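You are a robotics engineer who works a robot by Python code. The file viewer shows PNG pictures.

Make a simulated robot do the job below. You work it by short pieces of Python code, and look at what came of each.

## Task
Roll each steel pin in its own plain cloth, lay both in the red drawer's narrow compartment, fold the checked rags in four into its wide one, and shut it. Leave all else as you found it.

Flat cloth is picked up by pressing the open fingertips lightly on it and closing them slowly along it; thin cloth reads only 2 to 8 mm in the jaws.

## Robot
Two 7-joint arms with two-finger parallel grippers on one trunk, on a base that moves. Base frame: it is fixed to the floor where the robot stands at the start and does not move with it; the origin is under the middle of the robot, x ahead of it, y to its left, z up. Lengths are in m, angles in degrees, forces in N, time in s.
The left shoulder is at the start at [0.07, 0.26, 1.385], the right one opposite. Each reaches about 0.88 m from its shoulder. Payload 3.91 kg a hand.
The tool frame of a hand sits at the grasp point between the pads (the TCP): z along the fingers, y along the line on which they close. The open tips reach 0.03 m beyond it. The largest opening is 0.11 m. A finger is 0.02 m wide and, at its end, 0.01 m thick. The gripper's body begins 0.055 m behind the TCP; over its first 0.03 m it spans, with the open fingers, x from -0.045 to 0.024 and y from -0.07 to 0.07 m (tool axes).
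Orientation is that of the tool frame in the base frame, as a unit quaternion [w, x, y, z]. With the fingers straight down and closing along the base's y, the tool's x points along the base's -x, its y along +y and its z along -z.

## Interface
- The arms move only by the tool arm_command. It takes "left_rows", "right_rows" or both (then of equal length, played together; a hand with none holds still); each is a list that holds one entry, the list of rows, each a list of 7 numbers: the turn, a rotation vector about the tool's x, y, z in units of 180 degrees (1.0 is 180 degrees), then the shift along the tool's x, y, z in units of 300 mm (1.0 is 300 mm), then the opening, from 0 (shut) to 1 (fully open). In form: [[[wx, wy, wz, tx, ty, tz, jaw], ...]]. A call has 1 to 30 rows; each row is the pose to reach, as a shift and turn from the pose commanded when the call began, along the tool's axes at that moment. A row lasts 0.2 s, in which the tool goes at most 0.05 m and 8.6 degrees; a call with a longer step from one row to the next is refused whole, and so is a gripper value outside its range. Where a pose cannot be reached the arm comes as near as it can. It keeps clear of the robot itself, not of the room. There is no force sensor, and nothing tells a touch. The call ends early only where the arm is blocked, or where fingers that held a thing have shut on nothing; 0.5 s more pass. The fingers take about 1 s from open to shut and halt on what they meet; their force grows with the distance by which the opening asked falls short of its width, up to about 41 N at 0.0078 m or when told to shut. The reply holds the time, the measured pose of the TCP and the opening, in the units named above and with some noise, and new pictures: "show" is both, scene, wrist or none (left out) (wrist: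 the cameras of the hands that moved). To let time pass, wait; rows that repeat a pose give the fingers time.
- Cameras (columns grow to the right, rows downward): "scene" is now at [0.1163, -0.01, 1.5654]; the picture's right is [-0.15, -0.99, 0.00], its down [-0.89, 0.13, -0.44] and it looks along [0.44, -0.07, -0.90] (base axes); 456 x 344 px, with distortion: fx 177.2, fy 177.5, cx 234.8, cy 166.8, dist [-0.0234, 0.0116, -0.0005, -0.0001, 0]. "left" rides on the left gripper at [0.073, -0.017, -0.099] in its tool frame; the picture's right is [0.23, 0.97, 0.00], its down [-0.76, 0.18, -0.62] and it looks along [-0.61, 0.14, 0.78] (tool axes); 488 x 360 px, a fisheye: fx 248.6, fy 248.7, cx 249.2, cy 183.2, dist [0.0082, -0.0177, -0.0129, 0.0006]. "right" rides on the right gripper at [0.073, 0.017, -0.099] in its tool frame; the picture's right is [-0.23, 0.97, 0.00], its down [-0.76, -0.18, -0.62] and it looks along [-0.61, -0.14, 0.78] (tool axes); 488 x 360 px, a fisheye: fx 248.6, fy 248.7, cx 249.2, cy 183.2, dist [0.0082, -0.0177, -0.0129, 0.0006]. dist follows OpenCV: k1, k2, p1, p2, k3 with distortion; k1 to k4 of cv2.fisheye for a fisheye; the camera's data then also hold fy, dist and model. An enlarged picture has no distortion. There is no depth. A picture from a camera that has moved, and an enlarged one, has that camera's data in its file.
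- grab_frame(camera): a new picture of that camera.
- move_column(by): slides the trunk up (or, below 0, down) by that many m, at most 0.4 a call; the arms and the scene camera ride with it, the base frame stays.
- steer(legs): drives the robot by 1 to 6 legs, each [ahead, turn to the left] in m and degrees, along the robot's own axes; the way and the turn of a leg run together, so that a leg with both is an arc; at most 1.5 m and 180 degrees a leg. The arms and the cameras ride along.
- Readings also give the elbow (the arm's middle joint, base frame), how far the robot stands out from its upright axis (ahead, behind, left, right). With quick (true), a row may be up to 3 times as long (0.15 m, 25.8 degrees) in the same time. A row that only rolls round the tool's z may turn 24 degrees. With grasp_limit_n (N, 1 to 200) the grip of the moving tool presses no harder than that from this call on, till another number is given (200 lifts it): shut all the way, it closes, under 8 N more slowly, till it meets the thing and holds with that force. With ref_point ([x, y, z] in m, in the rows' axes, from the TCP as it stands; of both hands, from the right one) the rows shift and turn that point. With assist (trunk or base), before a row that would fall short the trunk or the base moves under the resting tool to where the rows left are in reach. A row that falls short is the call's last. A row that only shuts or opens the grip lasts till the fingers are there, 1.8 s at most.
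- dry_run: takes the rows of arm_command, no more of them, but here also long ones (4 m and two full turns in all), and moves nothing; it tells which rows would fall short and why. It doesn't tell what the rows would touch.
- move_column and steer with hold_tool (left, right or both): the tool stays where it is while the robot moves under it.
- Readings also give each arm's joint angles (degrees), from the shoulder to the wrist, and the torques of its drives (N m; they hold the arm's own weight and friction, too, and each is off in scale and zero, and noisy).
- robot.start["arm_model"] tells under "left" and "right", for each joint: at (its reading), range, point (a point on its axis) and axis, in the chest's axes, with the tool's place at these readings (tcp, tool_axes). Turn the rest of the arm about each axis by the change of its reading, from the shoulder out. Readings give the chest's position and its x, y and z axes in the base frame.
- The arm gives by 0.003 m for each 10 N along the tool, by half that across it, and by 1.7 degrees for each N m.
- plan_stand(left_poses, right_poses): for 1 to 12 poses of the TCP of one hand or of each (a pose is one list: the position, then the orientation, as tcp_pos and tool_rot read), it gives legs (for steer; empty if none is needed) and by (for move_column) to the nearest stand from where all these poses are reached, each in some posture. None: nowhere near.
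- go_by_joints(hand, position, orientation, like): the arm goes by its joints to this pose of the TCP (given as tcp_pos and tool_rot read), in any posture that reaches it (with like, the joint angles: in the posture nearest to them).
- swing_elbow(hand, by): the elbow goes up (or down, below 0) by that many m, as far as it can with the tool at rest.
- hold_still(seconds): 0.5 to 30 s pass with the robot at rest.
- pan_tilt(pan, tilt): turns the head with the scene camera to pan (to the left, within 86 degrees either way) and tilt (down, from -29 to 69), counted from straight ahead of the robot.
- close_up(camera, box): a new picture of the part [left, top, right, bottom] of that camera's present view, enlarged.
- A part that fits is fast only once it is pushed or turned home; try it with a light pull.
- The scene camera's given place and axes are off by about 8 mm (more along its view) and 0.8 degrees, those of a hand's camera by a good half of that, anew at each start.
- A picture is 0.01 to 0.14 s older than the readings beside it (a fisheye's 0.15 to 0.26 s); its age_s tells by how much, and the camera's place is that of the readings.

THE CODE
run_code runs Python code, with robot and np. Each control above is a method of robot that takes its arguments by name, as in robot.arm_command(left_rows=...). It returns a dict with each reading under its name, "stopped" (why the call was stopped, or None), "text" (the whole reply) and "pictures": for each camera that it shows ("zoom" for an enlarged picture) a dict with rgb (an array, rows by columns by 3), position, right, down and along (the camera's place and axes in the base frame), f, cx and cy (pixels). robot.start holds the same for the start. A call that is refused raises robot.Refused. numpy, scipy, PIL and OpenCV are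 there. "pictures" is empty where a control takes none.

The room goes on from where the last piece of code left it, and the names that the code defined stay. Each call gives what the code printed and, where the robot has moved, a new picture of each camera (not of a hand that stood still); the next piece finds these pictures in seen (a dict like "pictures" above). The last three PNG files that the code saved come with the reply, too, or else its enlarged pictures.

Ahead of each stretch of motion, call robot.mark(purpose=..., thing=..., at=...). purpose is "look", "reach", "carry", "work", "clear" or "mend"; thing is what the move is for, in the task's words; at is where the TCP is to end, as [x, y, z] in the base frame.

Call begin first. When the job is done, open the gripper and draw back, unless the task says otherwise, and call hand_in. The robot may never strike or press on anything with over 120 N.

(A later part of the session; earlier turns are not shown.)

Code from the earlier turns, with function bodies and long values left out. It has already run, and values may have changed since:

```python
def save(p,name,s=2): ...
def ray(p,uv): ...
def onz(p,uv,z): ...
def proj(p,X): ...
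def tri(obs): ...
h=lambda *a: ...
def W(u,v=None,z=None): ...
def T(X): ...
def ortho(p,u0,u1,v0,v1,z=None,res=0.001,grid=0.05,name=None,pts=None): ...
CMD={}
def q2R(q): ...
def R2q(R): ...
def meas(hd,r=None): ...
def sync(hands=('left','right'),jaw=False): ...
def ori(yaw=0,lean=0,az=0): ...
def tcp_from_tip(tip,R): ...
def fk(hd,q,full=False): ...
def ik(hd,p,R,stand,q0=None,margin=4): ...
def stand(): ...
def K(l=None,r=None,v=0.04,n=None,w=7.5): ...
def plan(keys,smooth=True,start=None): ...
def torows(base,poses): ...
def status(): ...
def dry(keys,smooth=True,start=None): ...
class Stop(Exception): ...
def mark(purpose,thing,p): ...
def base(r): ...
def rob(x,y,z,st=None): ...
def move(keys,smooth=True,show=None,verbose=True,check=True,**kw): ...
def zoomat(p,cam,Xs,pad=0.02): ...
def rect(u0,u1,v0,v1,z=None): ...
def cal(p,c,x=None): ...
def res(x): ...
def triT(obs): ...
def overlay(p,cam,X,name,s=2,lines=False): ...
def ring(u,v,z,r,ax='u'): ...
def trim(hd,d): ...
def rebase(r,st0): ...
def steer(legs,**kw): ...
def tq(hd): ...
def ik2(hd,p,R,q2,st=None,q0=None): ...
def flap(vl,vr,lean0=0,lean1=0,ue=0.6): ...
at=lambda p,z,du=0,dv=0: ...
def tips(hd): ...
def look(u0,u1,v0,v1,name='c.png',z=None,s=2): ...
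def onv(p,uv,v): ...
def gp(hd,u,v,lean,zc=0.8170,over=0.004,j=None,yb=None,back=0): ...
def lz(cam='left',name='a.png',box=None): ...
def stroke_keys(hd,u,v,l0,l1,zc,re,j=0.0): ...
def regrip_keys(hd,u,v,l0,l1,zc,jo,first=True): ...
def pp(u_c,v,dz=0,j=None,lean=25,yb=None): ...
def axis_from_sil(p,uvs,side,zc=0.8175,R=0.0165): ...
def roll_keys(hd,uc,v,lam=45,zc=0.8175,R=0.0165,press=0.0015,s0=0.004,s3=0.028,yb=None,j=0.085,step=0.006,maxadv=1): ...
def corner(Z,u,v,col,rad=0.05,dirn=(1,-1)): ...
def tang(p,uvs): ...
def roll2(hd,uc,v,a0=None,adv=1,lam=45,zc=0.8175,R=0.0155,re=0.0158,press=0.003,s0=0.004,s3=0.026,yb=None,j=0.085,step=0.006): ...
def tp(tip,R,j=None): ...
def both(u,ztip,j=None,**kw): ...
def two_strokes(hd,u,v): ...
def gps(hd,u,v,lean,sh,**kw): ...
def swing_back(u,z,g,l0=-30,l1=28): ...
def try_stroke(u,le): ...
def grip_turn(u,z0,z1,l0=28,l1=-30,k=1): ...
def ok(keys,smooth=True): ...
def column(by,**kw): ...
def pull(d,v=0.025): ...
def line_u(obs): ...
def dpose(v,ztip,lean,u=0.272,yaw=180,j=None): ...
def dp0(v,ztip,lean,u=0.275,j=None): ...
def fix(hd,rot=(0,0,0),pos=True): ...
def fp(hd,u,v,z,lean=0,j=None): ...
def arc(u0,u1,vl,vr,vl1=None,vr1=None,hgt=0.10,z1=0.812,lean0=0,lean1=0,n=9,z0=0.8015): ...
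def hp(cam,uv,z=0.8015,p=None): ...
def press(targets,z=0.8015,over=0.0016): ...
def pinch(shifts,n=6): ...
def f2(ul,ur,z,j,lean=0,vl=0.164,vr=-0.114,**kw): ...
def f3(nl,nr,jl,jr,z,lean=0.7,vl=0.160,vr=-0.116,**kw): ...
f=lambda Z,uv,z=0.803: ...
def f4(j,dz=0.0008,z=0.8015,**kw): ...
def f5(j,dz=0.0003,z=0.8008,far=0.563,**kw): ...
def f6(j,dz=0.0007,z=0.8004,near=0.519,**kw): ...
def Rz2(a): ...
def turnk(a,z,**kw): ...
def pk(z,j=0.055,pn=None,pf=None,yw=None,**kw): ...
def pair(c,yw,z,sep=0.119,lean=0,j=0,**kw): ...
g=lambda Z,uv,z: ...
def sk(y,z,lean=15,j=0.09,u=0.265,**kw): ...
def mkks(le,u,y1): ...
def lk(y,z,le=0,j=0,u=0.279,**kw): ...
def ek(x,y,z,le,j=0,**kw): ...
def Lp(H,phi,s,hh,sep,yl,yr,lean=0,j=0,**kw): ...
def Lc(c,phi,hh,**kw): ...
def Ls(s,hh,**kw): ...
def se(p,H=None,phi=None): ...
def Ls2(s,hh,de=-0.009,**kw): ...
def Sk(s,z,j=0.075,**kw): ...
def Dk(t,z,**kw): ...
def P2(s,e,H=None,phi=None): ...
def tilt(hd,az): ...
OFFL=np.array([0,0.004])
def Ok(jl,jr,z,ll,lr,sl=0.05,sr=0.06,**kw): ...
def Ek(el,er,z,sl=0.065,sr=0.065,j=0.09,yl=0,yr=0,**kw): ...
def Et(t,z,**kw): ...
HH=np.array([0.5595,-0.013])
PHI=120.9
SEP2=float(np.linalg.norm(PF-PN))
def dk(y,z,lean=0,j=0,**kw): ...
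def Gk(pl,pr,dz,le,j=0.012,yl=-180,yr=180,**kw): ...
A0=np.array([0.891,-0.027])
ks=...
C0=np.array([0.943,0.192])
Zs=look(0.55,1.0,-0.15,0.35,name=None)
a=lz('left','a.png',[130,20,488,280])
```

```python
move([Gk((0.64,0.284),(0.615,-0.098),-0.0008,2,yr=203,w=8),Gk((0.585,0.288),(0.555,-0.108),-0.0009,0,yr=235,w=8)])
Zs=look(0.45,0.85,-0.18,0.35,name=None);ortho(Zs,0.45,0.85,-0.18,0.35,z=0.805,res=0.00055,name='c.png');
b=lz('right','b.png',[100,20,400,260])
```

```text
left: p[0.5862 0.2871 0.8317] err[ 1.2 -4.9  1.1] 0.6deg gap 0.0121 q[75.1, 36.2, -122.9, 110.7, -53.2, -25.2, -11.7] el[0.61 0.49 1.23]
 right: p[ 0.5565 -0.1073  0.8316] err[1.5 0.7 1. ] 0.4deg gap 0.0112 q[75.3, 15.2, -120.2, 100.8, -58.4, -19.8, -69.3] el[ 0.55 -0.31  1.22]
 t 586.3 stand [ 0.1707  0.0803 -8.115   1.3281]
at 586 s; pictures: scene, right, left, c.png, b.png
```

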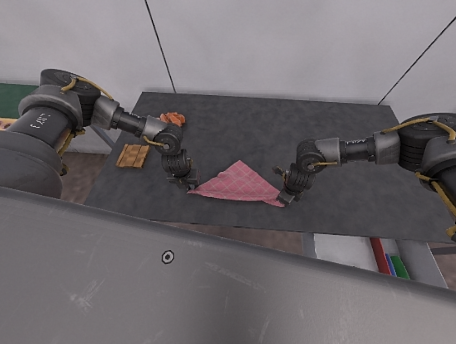

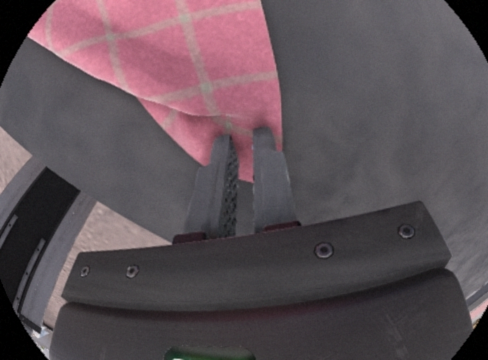

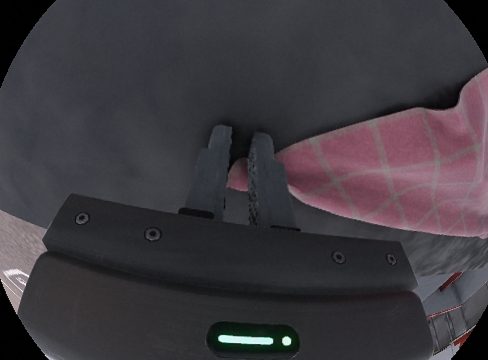

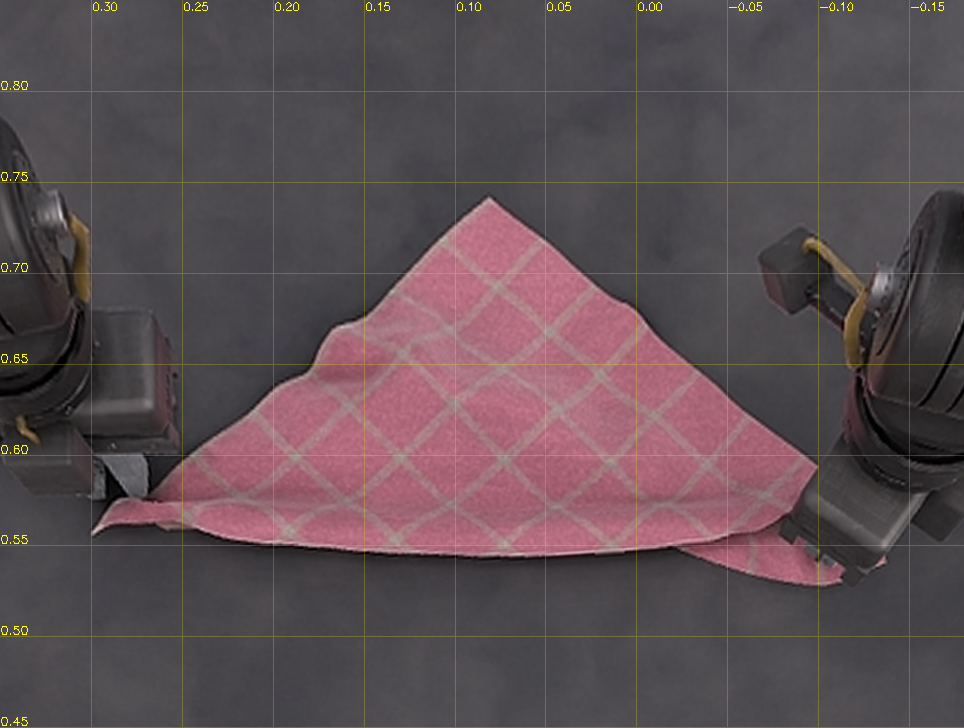

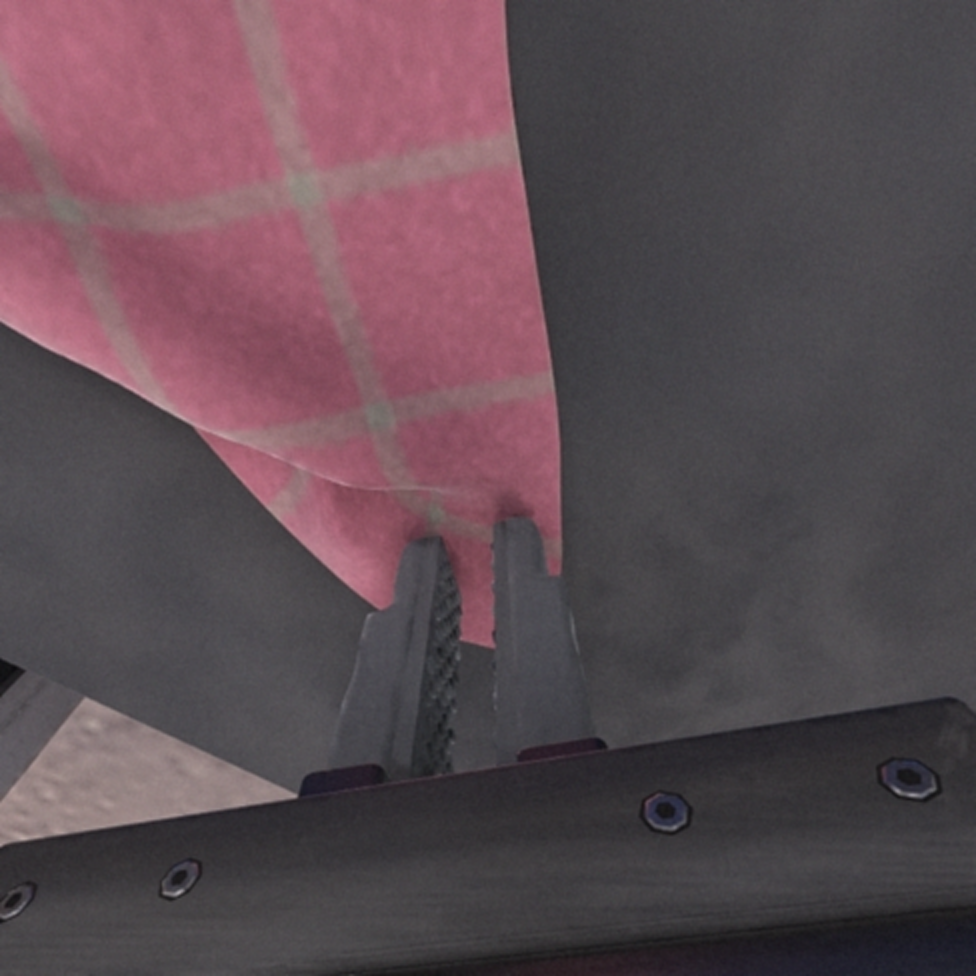

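```python
print([ (g(b,uv,0.802)) for uv in [(505,0),(555,380),(562,560),(492,648),(380,610),(280,520)]])
mark('reach','pink checked rag',(0.711,0.087,0.832))
PL=np.array([0.711,0.087])+OFFL;PR=np.array([0.5385,-0.106])
up=0.838
ks=[K(l=tp((0.59,0.285,0.83),ori(-178),0.02),r=tp((*PR,up),ori(230),0.02),n=2),
    K(l=tp((0.65,0.19,0.865),ori(-156),0.035),r=tp((*PR,up),ori(141),0.035),w=23,n=4),
    K(l=tp((*PL,0.835),ori(-133),0.044),r=tp((*PR,up),ori(52),0.044),w=23,n=4)]
move(ks)
a=lz('left','a.png',[130,20,370,230]);b=lz('right','b.png',[130,20,370,230])
```

```text
[array([ 0.63 , -0.047,  0.802]), array([ 0.598, -0.091,  0.802]), array([ 0.569, -0.123,  0.802]), array([ 0.536, -0.128,  0.802]), array([ 0.526, -0.097,  0.802]), array([ 0.532, -0.063,  0.802])]
DRY 10 right hand would fall short: row 10 (row 10: joint 3, 7 at its end (1 is at the shoulder); short by 0.001 m and 58.0 degrees; another posture of the arm reaches the last pose; with assist the robot looks for a place from which the rows are in reach)
Traceback (most recent call last):
  File "code187", line 9, in <module>
    move(ks)
    ~~~~^^^^
  File "code11", line 10, in move
    print('DRY',n,d['text'][:900]);raise Stop('dry')
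                                   ^^^^^^^^^^^^^^^^^
Stop: dry
at 586 s; pictures: scene
```

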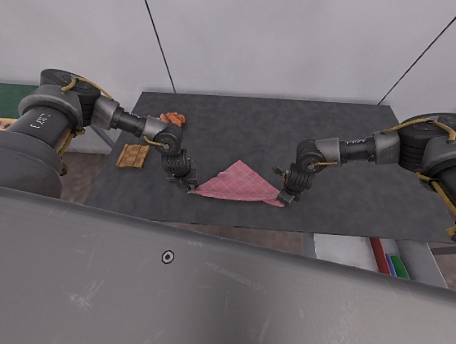

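```python
PR=np.array([0.5537,-0.096])
ks=[K(l=tp((0.59,0.285,0.83),ori(-178),0.02),r=tp((*PR,up),ori(230),0.02),n=2),
    K(l=tp((0.65,0.19,0.865),ori(-156),0.035),r=tp((*PR,up),ori(145),0.035),w=23,n=4),
    K(l=tp((*PL,0.84),ori(-135),0.044),r=tp((*PR,up),ori(60),0.044),w=23,n=4)]
move(ks,verbose=False)
move([K(l=tp((*PL,0.815),ori(-133),0.044),r=tp((*PR,0.817),ori(51),0.044),n=2)])
a=lz('left','a.png',[130,20,370,230]);b=lz('right','b.png',[130,20,370,230])
Zs=look(0.45,0.85,-0.18,0.35)
```

```text
left: p[0.7127 0.0869 0.8437] err[ 1.7 -4.1 -1.3] 0.4deg gap 0.045 q[75.1, 4.7, -112.4, 67.4, -62.9, -4.7, 29.5] el[0.64 0.28 1.22]
 right: p[ 0.5543 -0.0962  0.8457] err[ 0.6 -0.2 -1.3] 0.5deg gap 0.044 q[71.1, 16.6, -110.2, 101.8, -67.9, -22.5, 114.7] el[ 0.54 -0.32  1.2 ]
 t 590.1 stand [ 0.1717  0.0802 -8.115   1.3289]
at 590 s; pictures: scene, right, left, a.png, b.png, c.png
```

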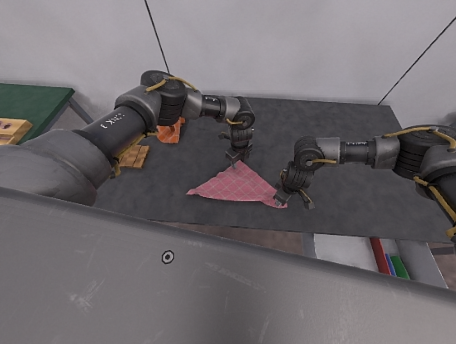

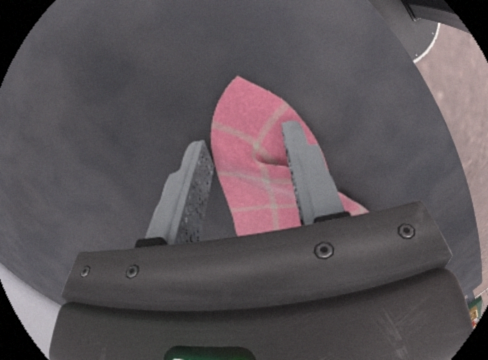

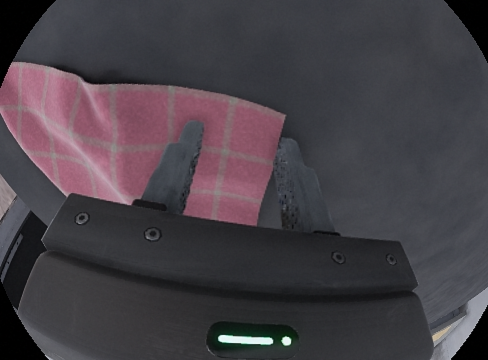

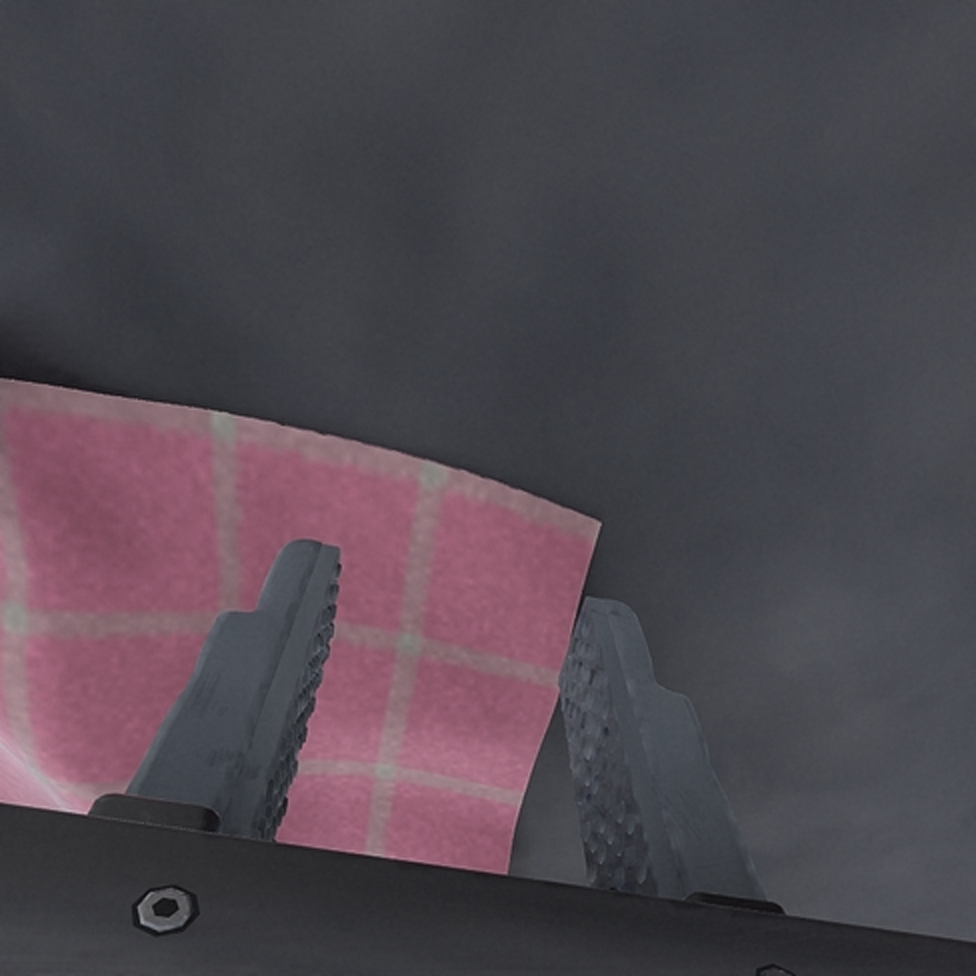

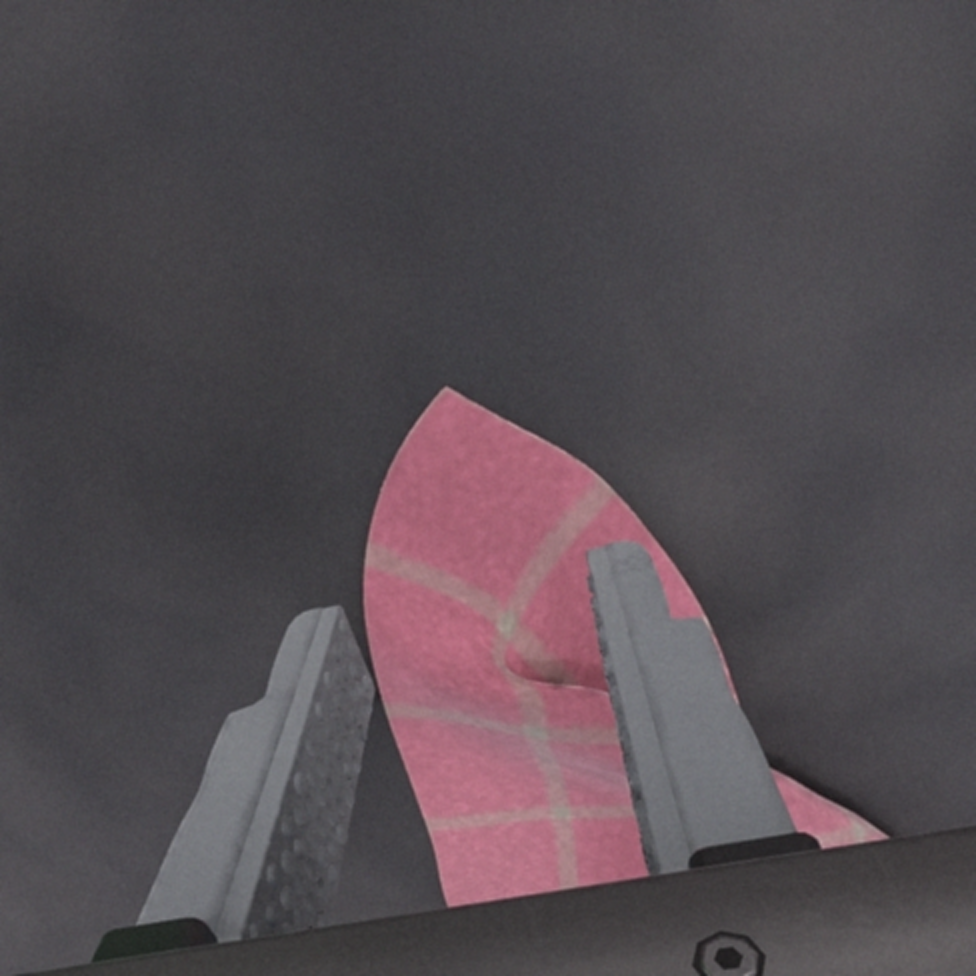

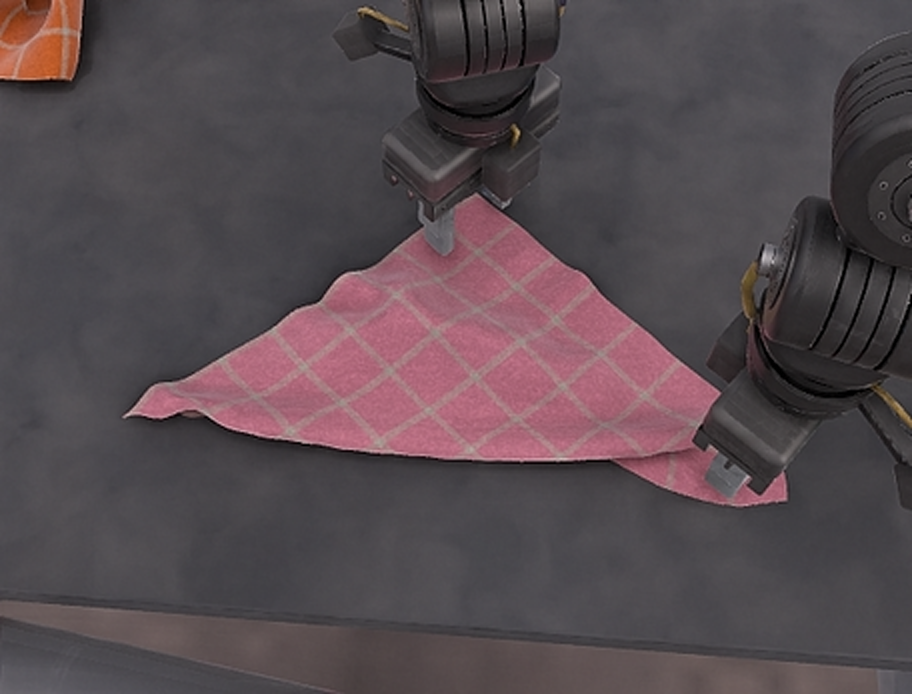

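```python
for nm,Z,uv in [('tip',b,(447,388)),('hem1',b,(368,555)),('side1',b,(605,488)),('x',b,(507,625)),('side2',b,(700,610)),('valley',b,(560,684)),('hem2',b,(388,710)),('Btip',a,(602,522)),('Bhem1',a,(558,680)),('Bside1',a,(436,464)),('Bside2',a,(224,412))]:
    print(nm,g(Z,uv,0.802))
```

```text
tip [ 0.528 -0.124  0.802]
hem1 [ 0.562 -0.118  0.802]
side1 [ 0.524 -0.09   0.802]
x [ 0.558 -0.086  0.802]
side2 [ 0.531 -0.057  0.802]
valley [ 0.563 -0.068  0.802]
hem2 [ 0.592 -0.094  0.802]
Btip [0.743 0.087 0.802]
Bhem1 [0.719 0.058 0.802]
Bside1 [0.722 0.113 0.802]
Bside2 [0.694 0.14  0.802]
at 590 s; pictures: none, as the robot has not moved
```

```python
PL=np.array([0.7113,0.097]);PR=np.array([0.5405,-0.095])
move([K(l=tp((*PL,0.81),ori(-132),0.044),r=tp((*PR,0.814),ori(9),0.044),w=8.3)],verbose=False)
press({'left':PL,'right':PR},z=0.8015,over=0.0018)
pinch({'left':(0,0,0),'right':(0,0,0)},n=8)
a=lz('left','a.png',[130,20,370,230]);b=lz('right','b.png',[130,20,370,230])
status()
```

```text
give {'left': 2.4, 'right': 2.0}
gap {'left': 0.0025, 'right': 0.0025}
 left: p[0.7119 0.0931 0.832 ] err[ 0.6 -3.9  1.3] 0.3deg gap 0.0025 q[73.8, 5.4, -112.5, 67.0, -61.7, -5.9, 29.6] el[0.64 0.28 1.21]
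 right: p[ 0.5412 -0.0943  0.8317] err[0.7 0.7 1.3] 0.7deg gap 0.0025 q[66.1, 17.7, -105.9, 101.6, -70.8, -26.6, 155.0] el[ 0.52 -0.32  1.17]
 t 596.5 stand [ 0.1705  0.0805 -8.1095  1.3279]
at 597 s; pictures: scene, right, left, a.png, b.png
```

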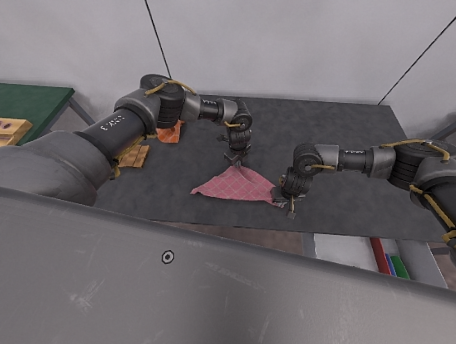

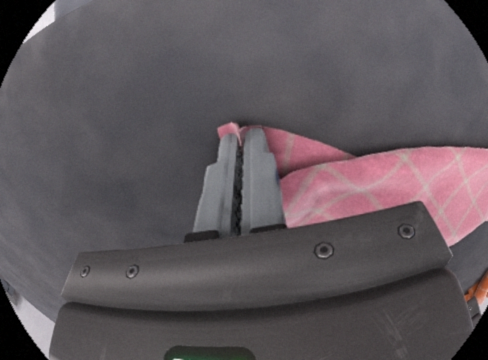

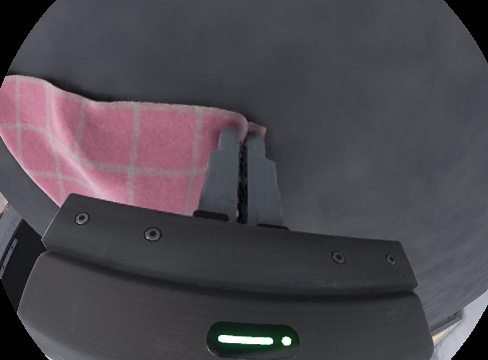

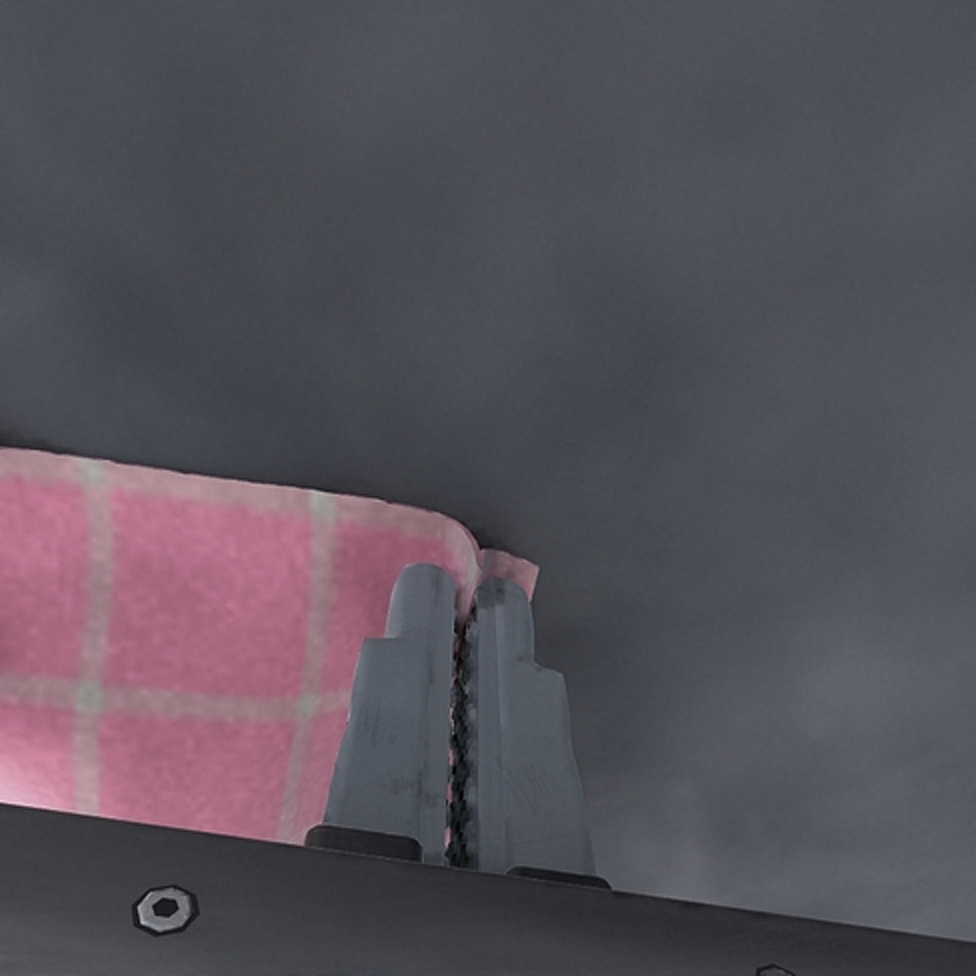

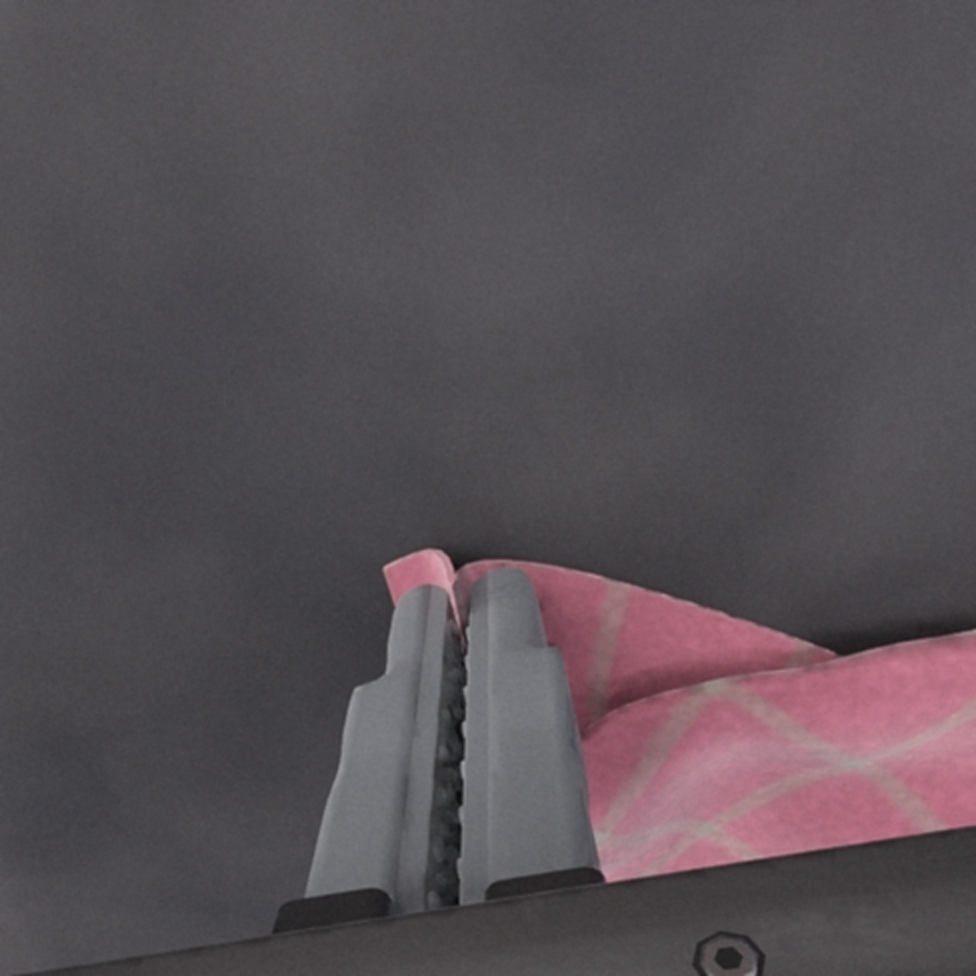

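```python
import inspect
status()
print(CMD)
```

```text
 left: p[0.7119 0.0931 0.832 ] err[ 0.6 -3.9  1.3] 0.3deg gap 0.0025 q[73.8, 5.4, -112.5, 67.0, -61.7, -5.9, 29.6] el[0.64 0.28 1.21]
 right: p[ 0.5412 -0.0943  0.8317] err[0.7 0.7 1.3] 0.7deg gap 0.0025 q[66.1, 17.7, -105.9, 101.6, -70.8, -26.6, 155.0] el[ 0.52 -0.32  1.17]
 t 596.5 stand [ 0.1705  0.0805 -8.1095  1.3279]
{'left': (array([0.7113, 0.097 , 0.8307]), Rotation.from_matrix(array([[ 0.6691,  0.7431,  0.    ],
                            [ 0.7431, -0.6691,  0.    ],
                            [ 0.    ,  0.    , -1.    ]])), np.float64(0.0)), 'right': (array([ 0.5405, -0.095 ,  0.8304]), Rotation.from_matrix(array([[-0.9877, -0.1564,  0.    ],
                            [-0.1564,  0.9877,  0.    ],
                            [-0.    ,  0.    , -1.    ]])), np.float64(0.0))}
at 597 s; pictures: none, as the robot has not moved
```

```python
Z=look(0.40,1.10,-0.35,0.65,'c.png')
p=robot.grab_frame(camera='scene')['pictures']['scene'];save(p,'a.png',2)
print(HH,PHI,SEP2)
```

```text
[ 0.5595 -0.013 ] 120.9 0.1160796498212811
at 597 s; pictures: c.png, a.png
```

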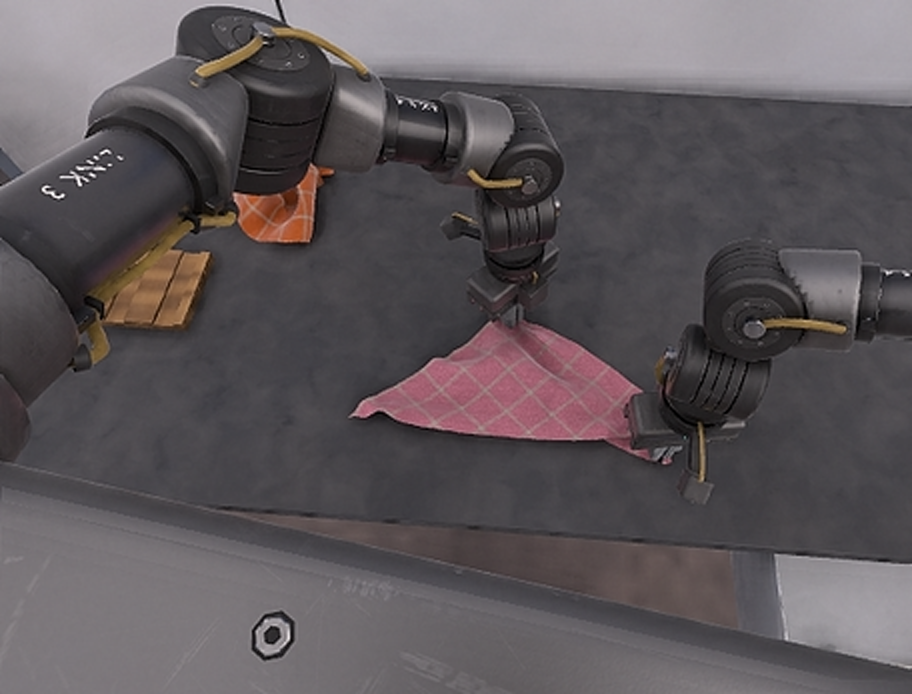

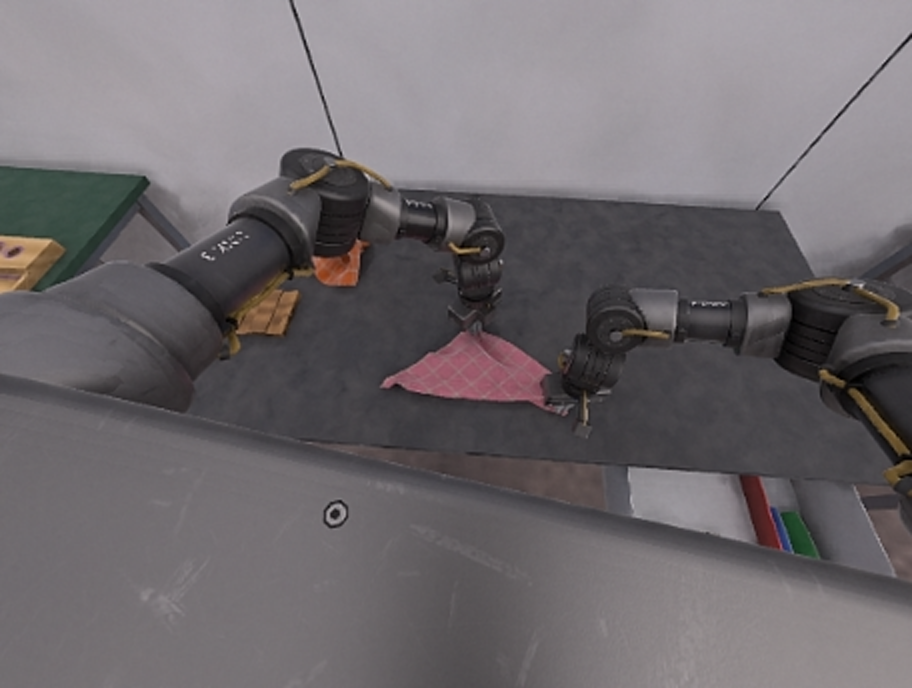

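```python
SEP=0.260
HH=np.array([0.70,0.06]);PHI=119
c0=np.array([0.626,0.001]);c1=P2(0.04,0)
def Lq(c,phi,hh,sep,yr,**kw): return Lp(c,phi,0,hh,sep,-180,yr,**kw)
ks=[Lq(c0,49,0.04,0.255,-33),Lq(c0+(c1-c0)*0.15,58,0.13,0.258,-15),Lq(c0+(c1-c0)*0.5,82,0.23,SEP,0),Lq(c1,119,0.285,SEP,0)]
print(ok(ks))
mark('work','pink checked rag: lift by two corners',ks[-1]['left'][0])
move(ks)
Z=look(0.45,0.95,-0.2,0.35,'c.png',z=0.93)
lz('left','a.png',[0,0,488,360]);lz('right','b.png',[0,0,488,360])
```

```text
True
 left: p[0.6739 0.1903 1.114 ] err[ 2.  -2.8 -1.5] 0.2deg gap 0.0025 q[112.3, 24.9, -113.5, 113.5, -69.3, 13.1, 124.0] el[0.63 0.41 1.45]
 right: p[ 0.8009 -0.0356  1.1134] err[ 2.9 -1.3 -2.1] 0.6deg gap 0.0022 q[106.8, -11.8, -129.6, 49.1, -65.6, 40.4, 26.9] el[ 0.57 -0.14  1.42]
 t 600.5 stand [ 0.1717  0.0805 -8.1078  1.3286]
at 603 s; pictures: scene, right, left, c.png, a.png, b.png
```

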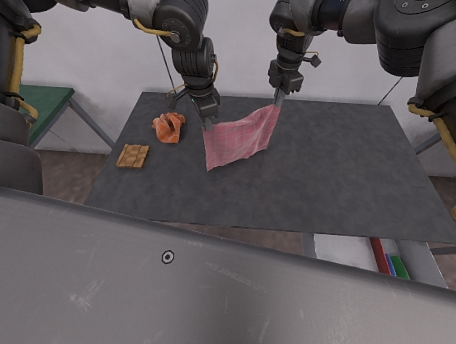

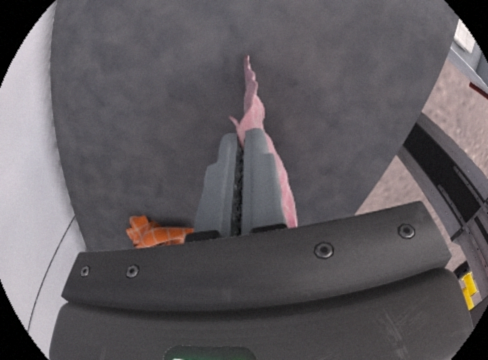

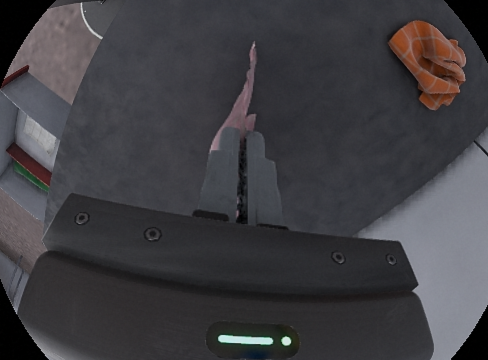

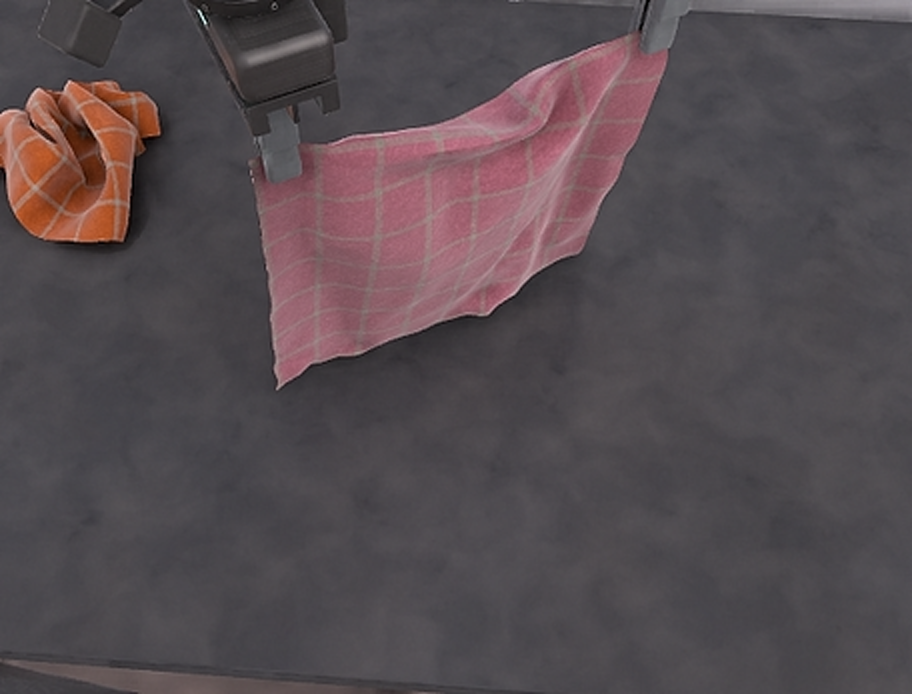

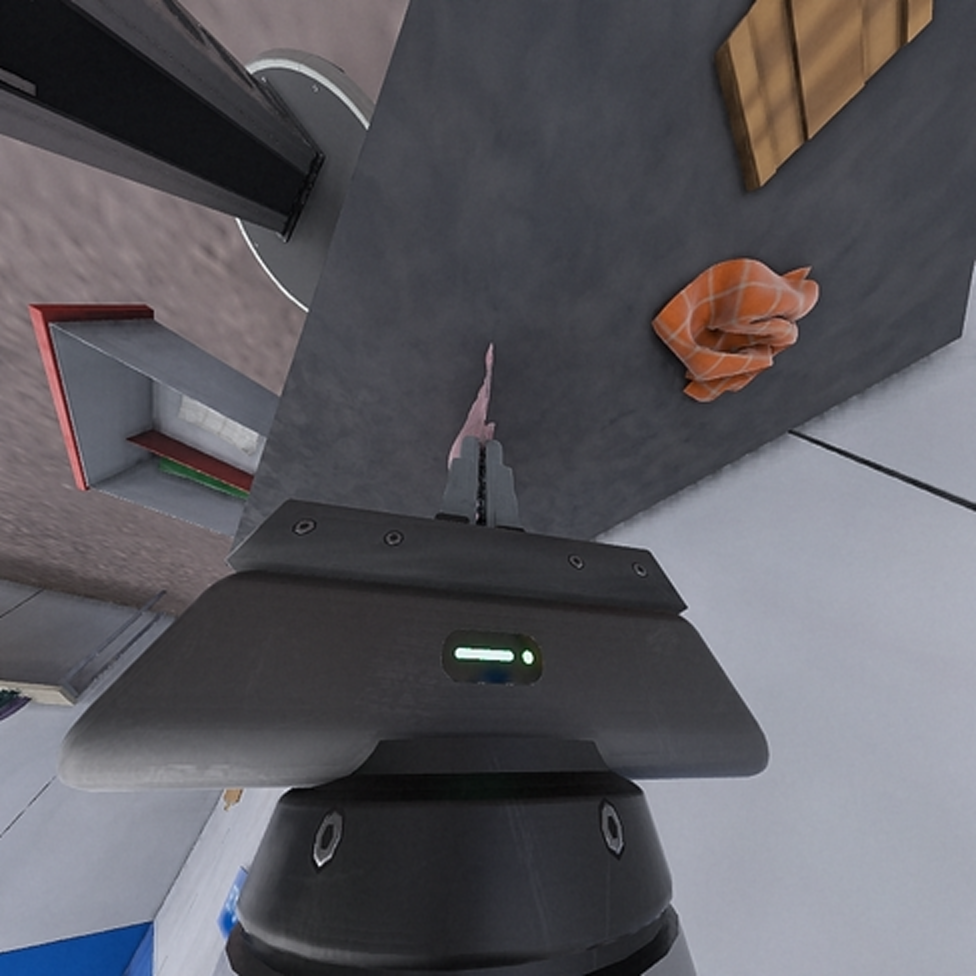

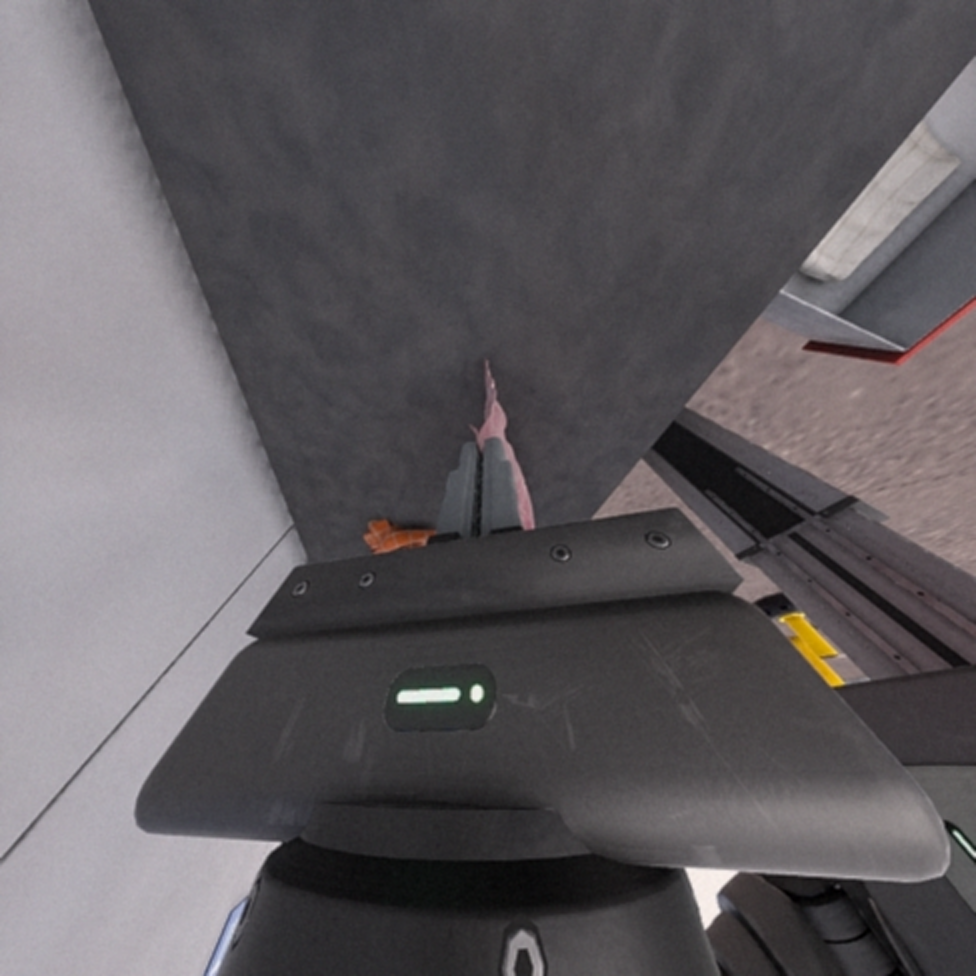

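```python
Zs=Z
Zl=lz('left','a.png',[190,20,310,140]);Zr=lz('right','b.png',[190,30,310,150])
Z2=look(0.62,0.85,-0.08,0.25,'c.png',z=1.0)
```

```text
at 605 s; pictures: a.png, b.png, c.png
```

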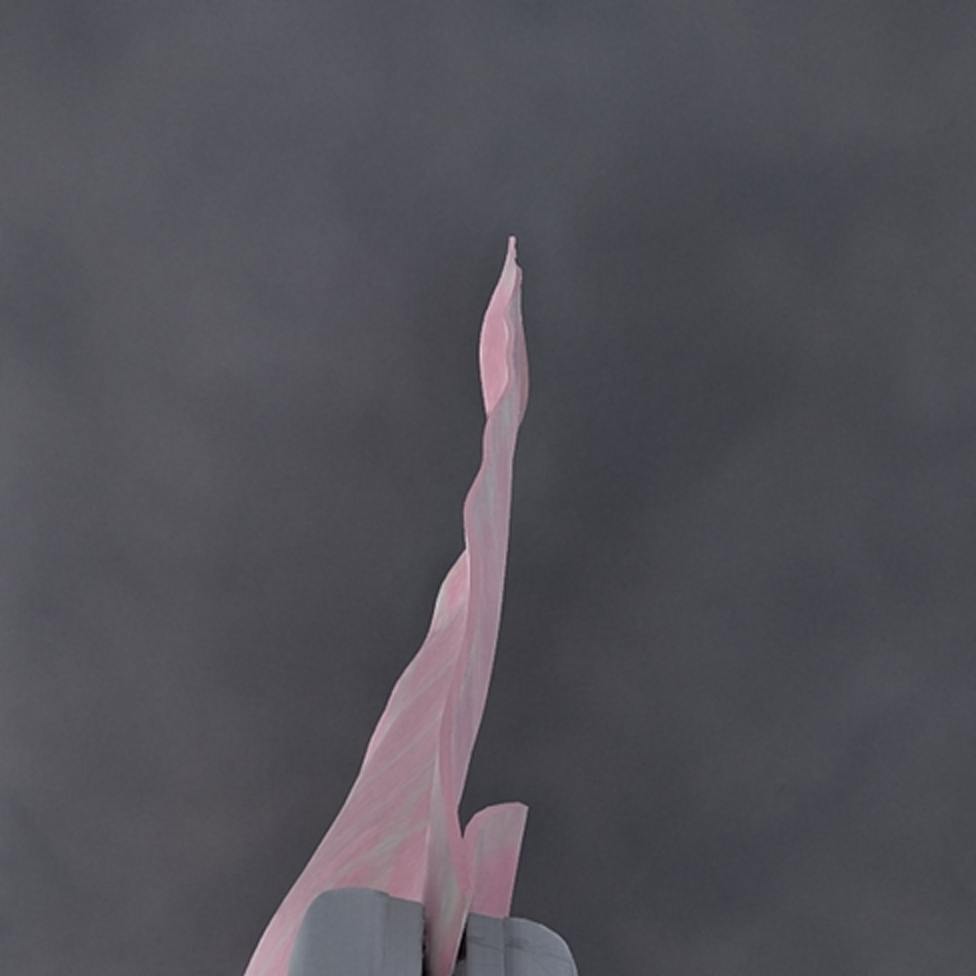

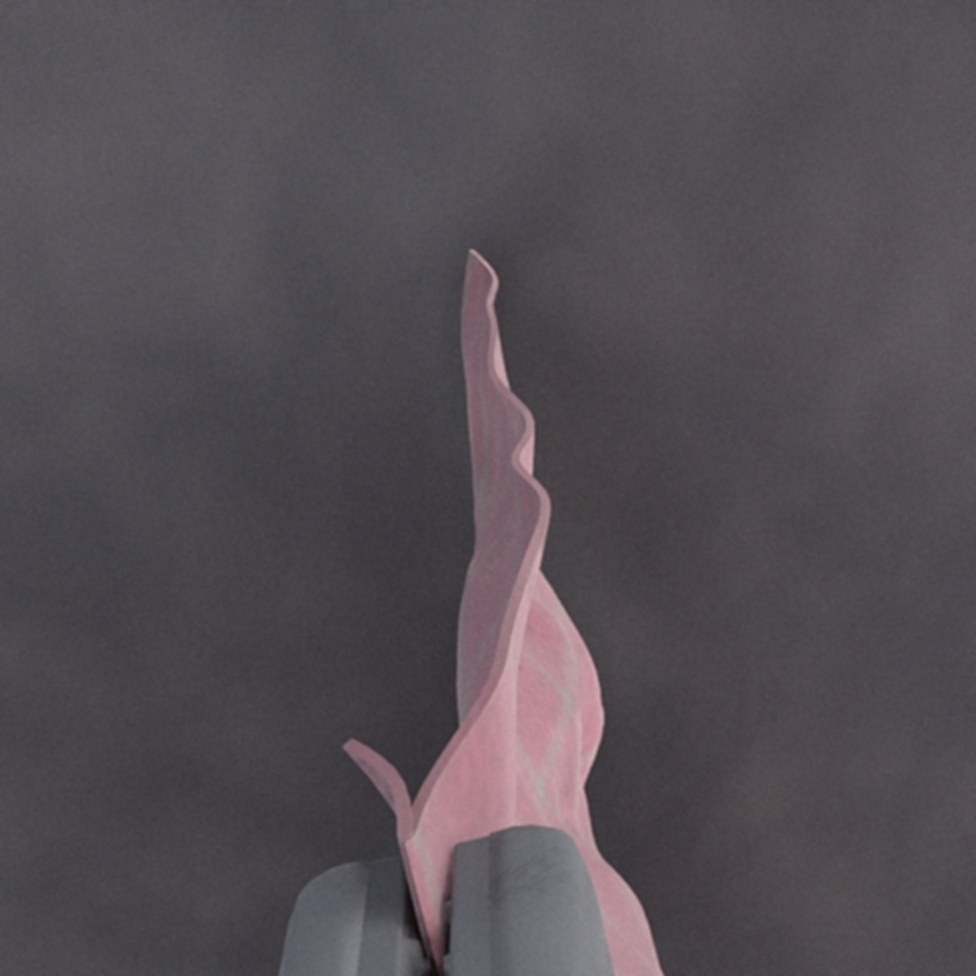

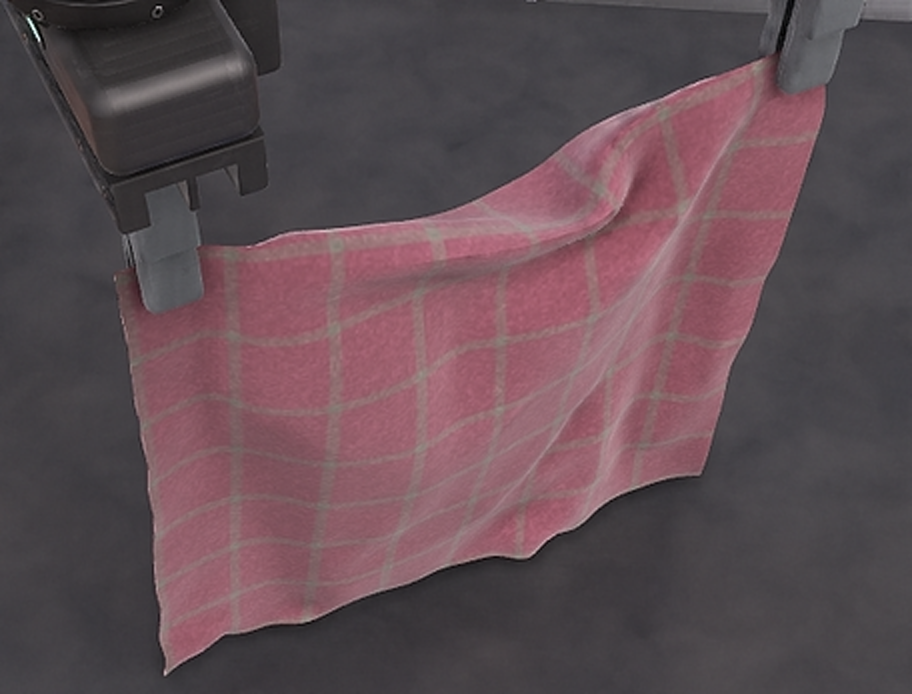

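```python
A,e=triT([(Z2,h(165,674)),(Zl,h(512,237))]);print(A,e,se(A))
B,e=triT([(Z2,h(701,475)),(Zr,h(472,250))]);print(B,e,se(B))
print(np.linalg.norm(A-B))
for hd_ in ('left','right'):
    p,R=meas(hd_)[:2];t_=p+R.apply([0,0,0.03]);print(hd_,t_,se(t_))
```

```text
[0.6615 0.223  0.8159] [0.0013, 0.0013] [0.045 0.161]
[ 0.8037 -0.0455  0.8145] [0.0009, 0.0009] [ 0.04  -0.143]
0.30374560128720424
left [0.674  0.1902 1.084 ] [0.04  0.126]
right [ 0.8007 -0.0353  1.0834] [ 0.042 -0.132]
at 605 s; pictures: none, as the robot has not moved
```

```python
SEP=0.266
L=lambda s,hh,**kw:Lp(HH,PHI,s,hh,SEP,-180,0,**kw)
ks=[L(0.018,0.267,v=0.02),L(-0.03,0.235,v=0.025),L(-0.10,0.176,v=0.03),L(-0.162,0.122,v=0.03)]
print(ok(ks))
mark('work','pink checked rag: first fold',ks[-1]['left'][0])
move(ks)
Z=look(0.45,0.90,-0.2,0.3,'c.png',z=0.82)
```

```text
True
 left: p[0.495  0.0923 0.9517] err[ 1.2 -5.5 -0.8] 0.2deg gap 0.0025 q[89.4, -0.3, -117.4, 125.5, -67.3, -16.1, 159.8] el[0.65 0.25 1.31]
 right: p[ 0.6246 -0.1362  0.9509] err[ 1.9 -1.4 -1.6] 0.7deg gap 0.0022 q[94.2, 17.3, -121.9, 103.3, -58.9, -2.2, 46.6] el[ 0.56 -0.33  1.34]
 t 607.6 stand [ 0.1712  0.0795 -8.1078  1.3282]
at 608 s; pictures: scene, right, left, c.png
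```

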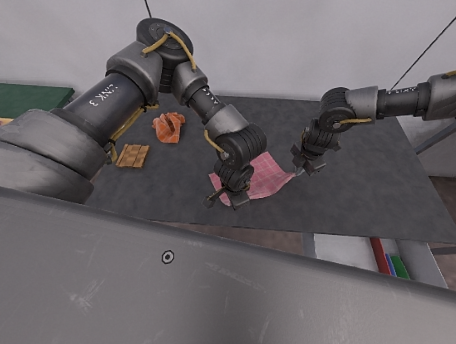

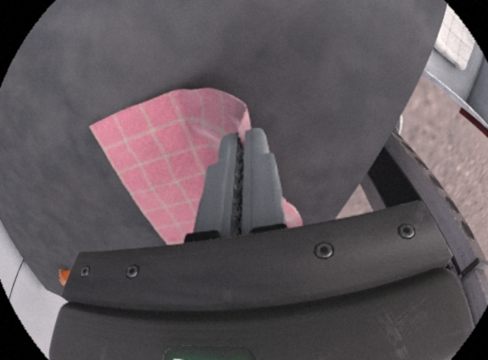

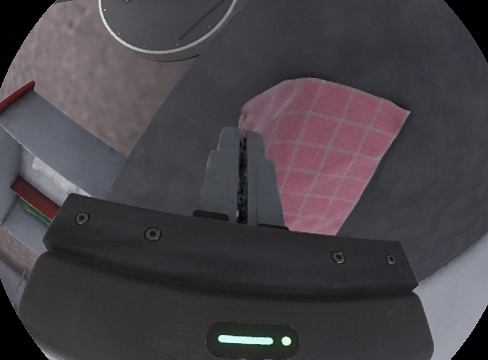

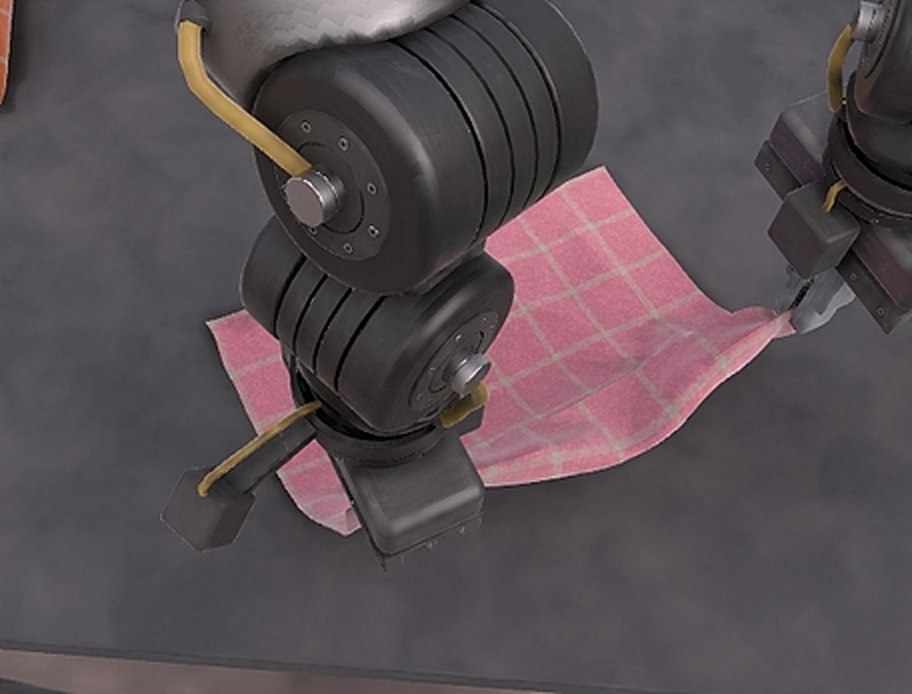

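```python
print(se(g(Z,(206,322),0.802)),se(g(Z,(605,167),0.802)))
Zl=lz('left','a.png',[220,50,440,240]);Zr=lz('right','b.png',[70,60,290,250])
```

```text
[0.039 0.158] [ 0.034 -0.149]
at 608 s; pictures: a.png, b.png
```

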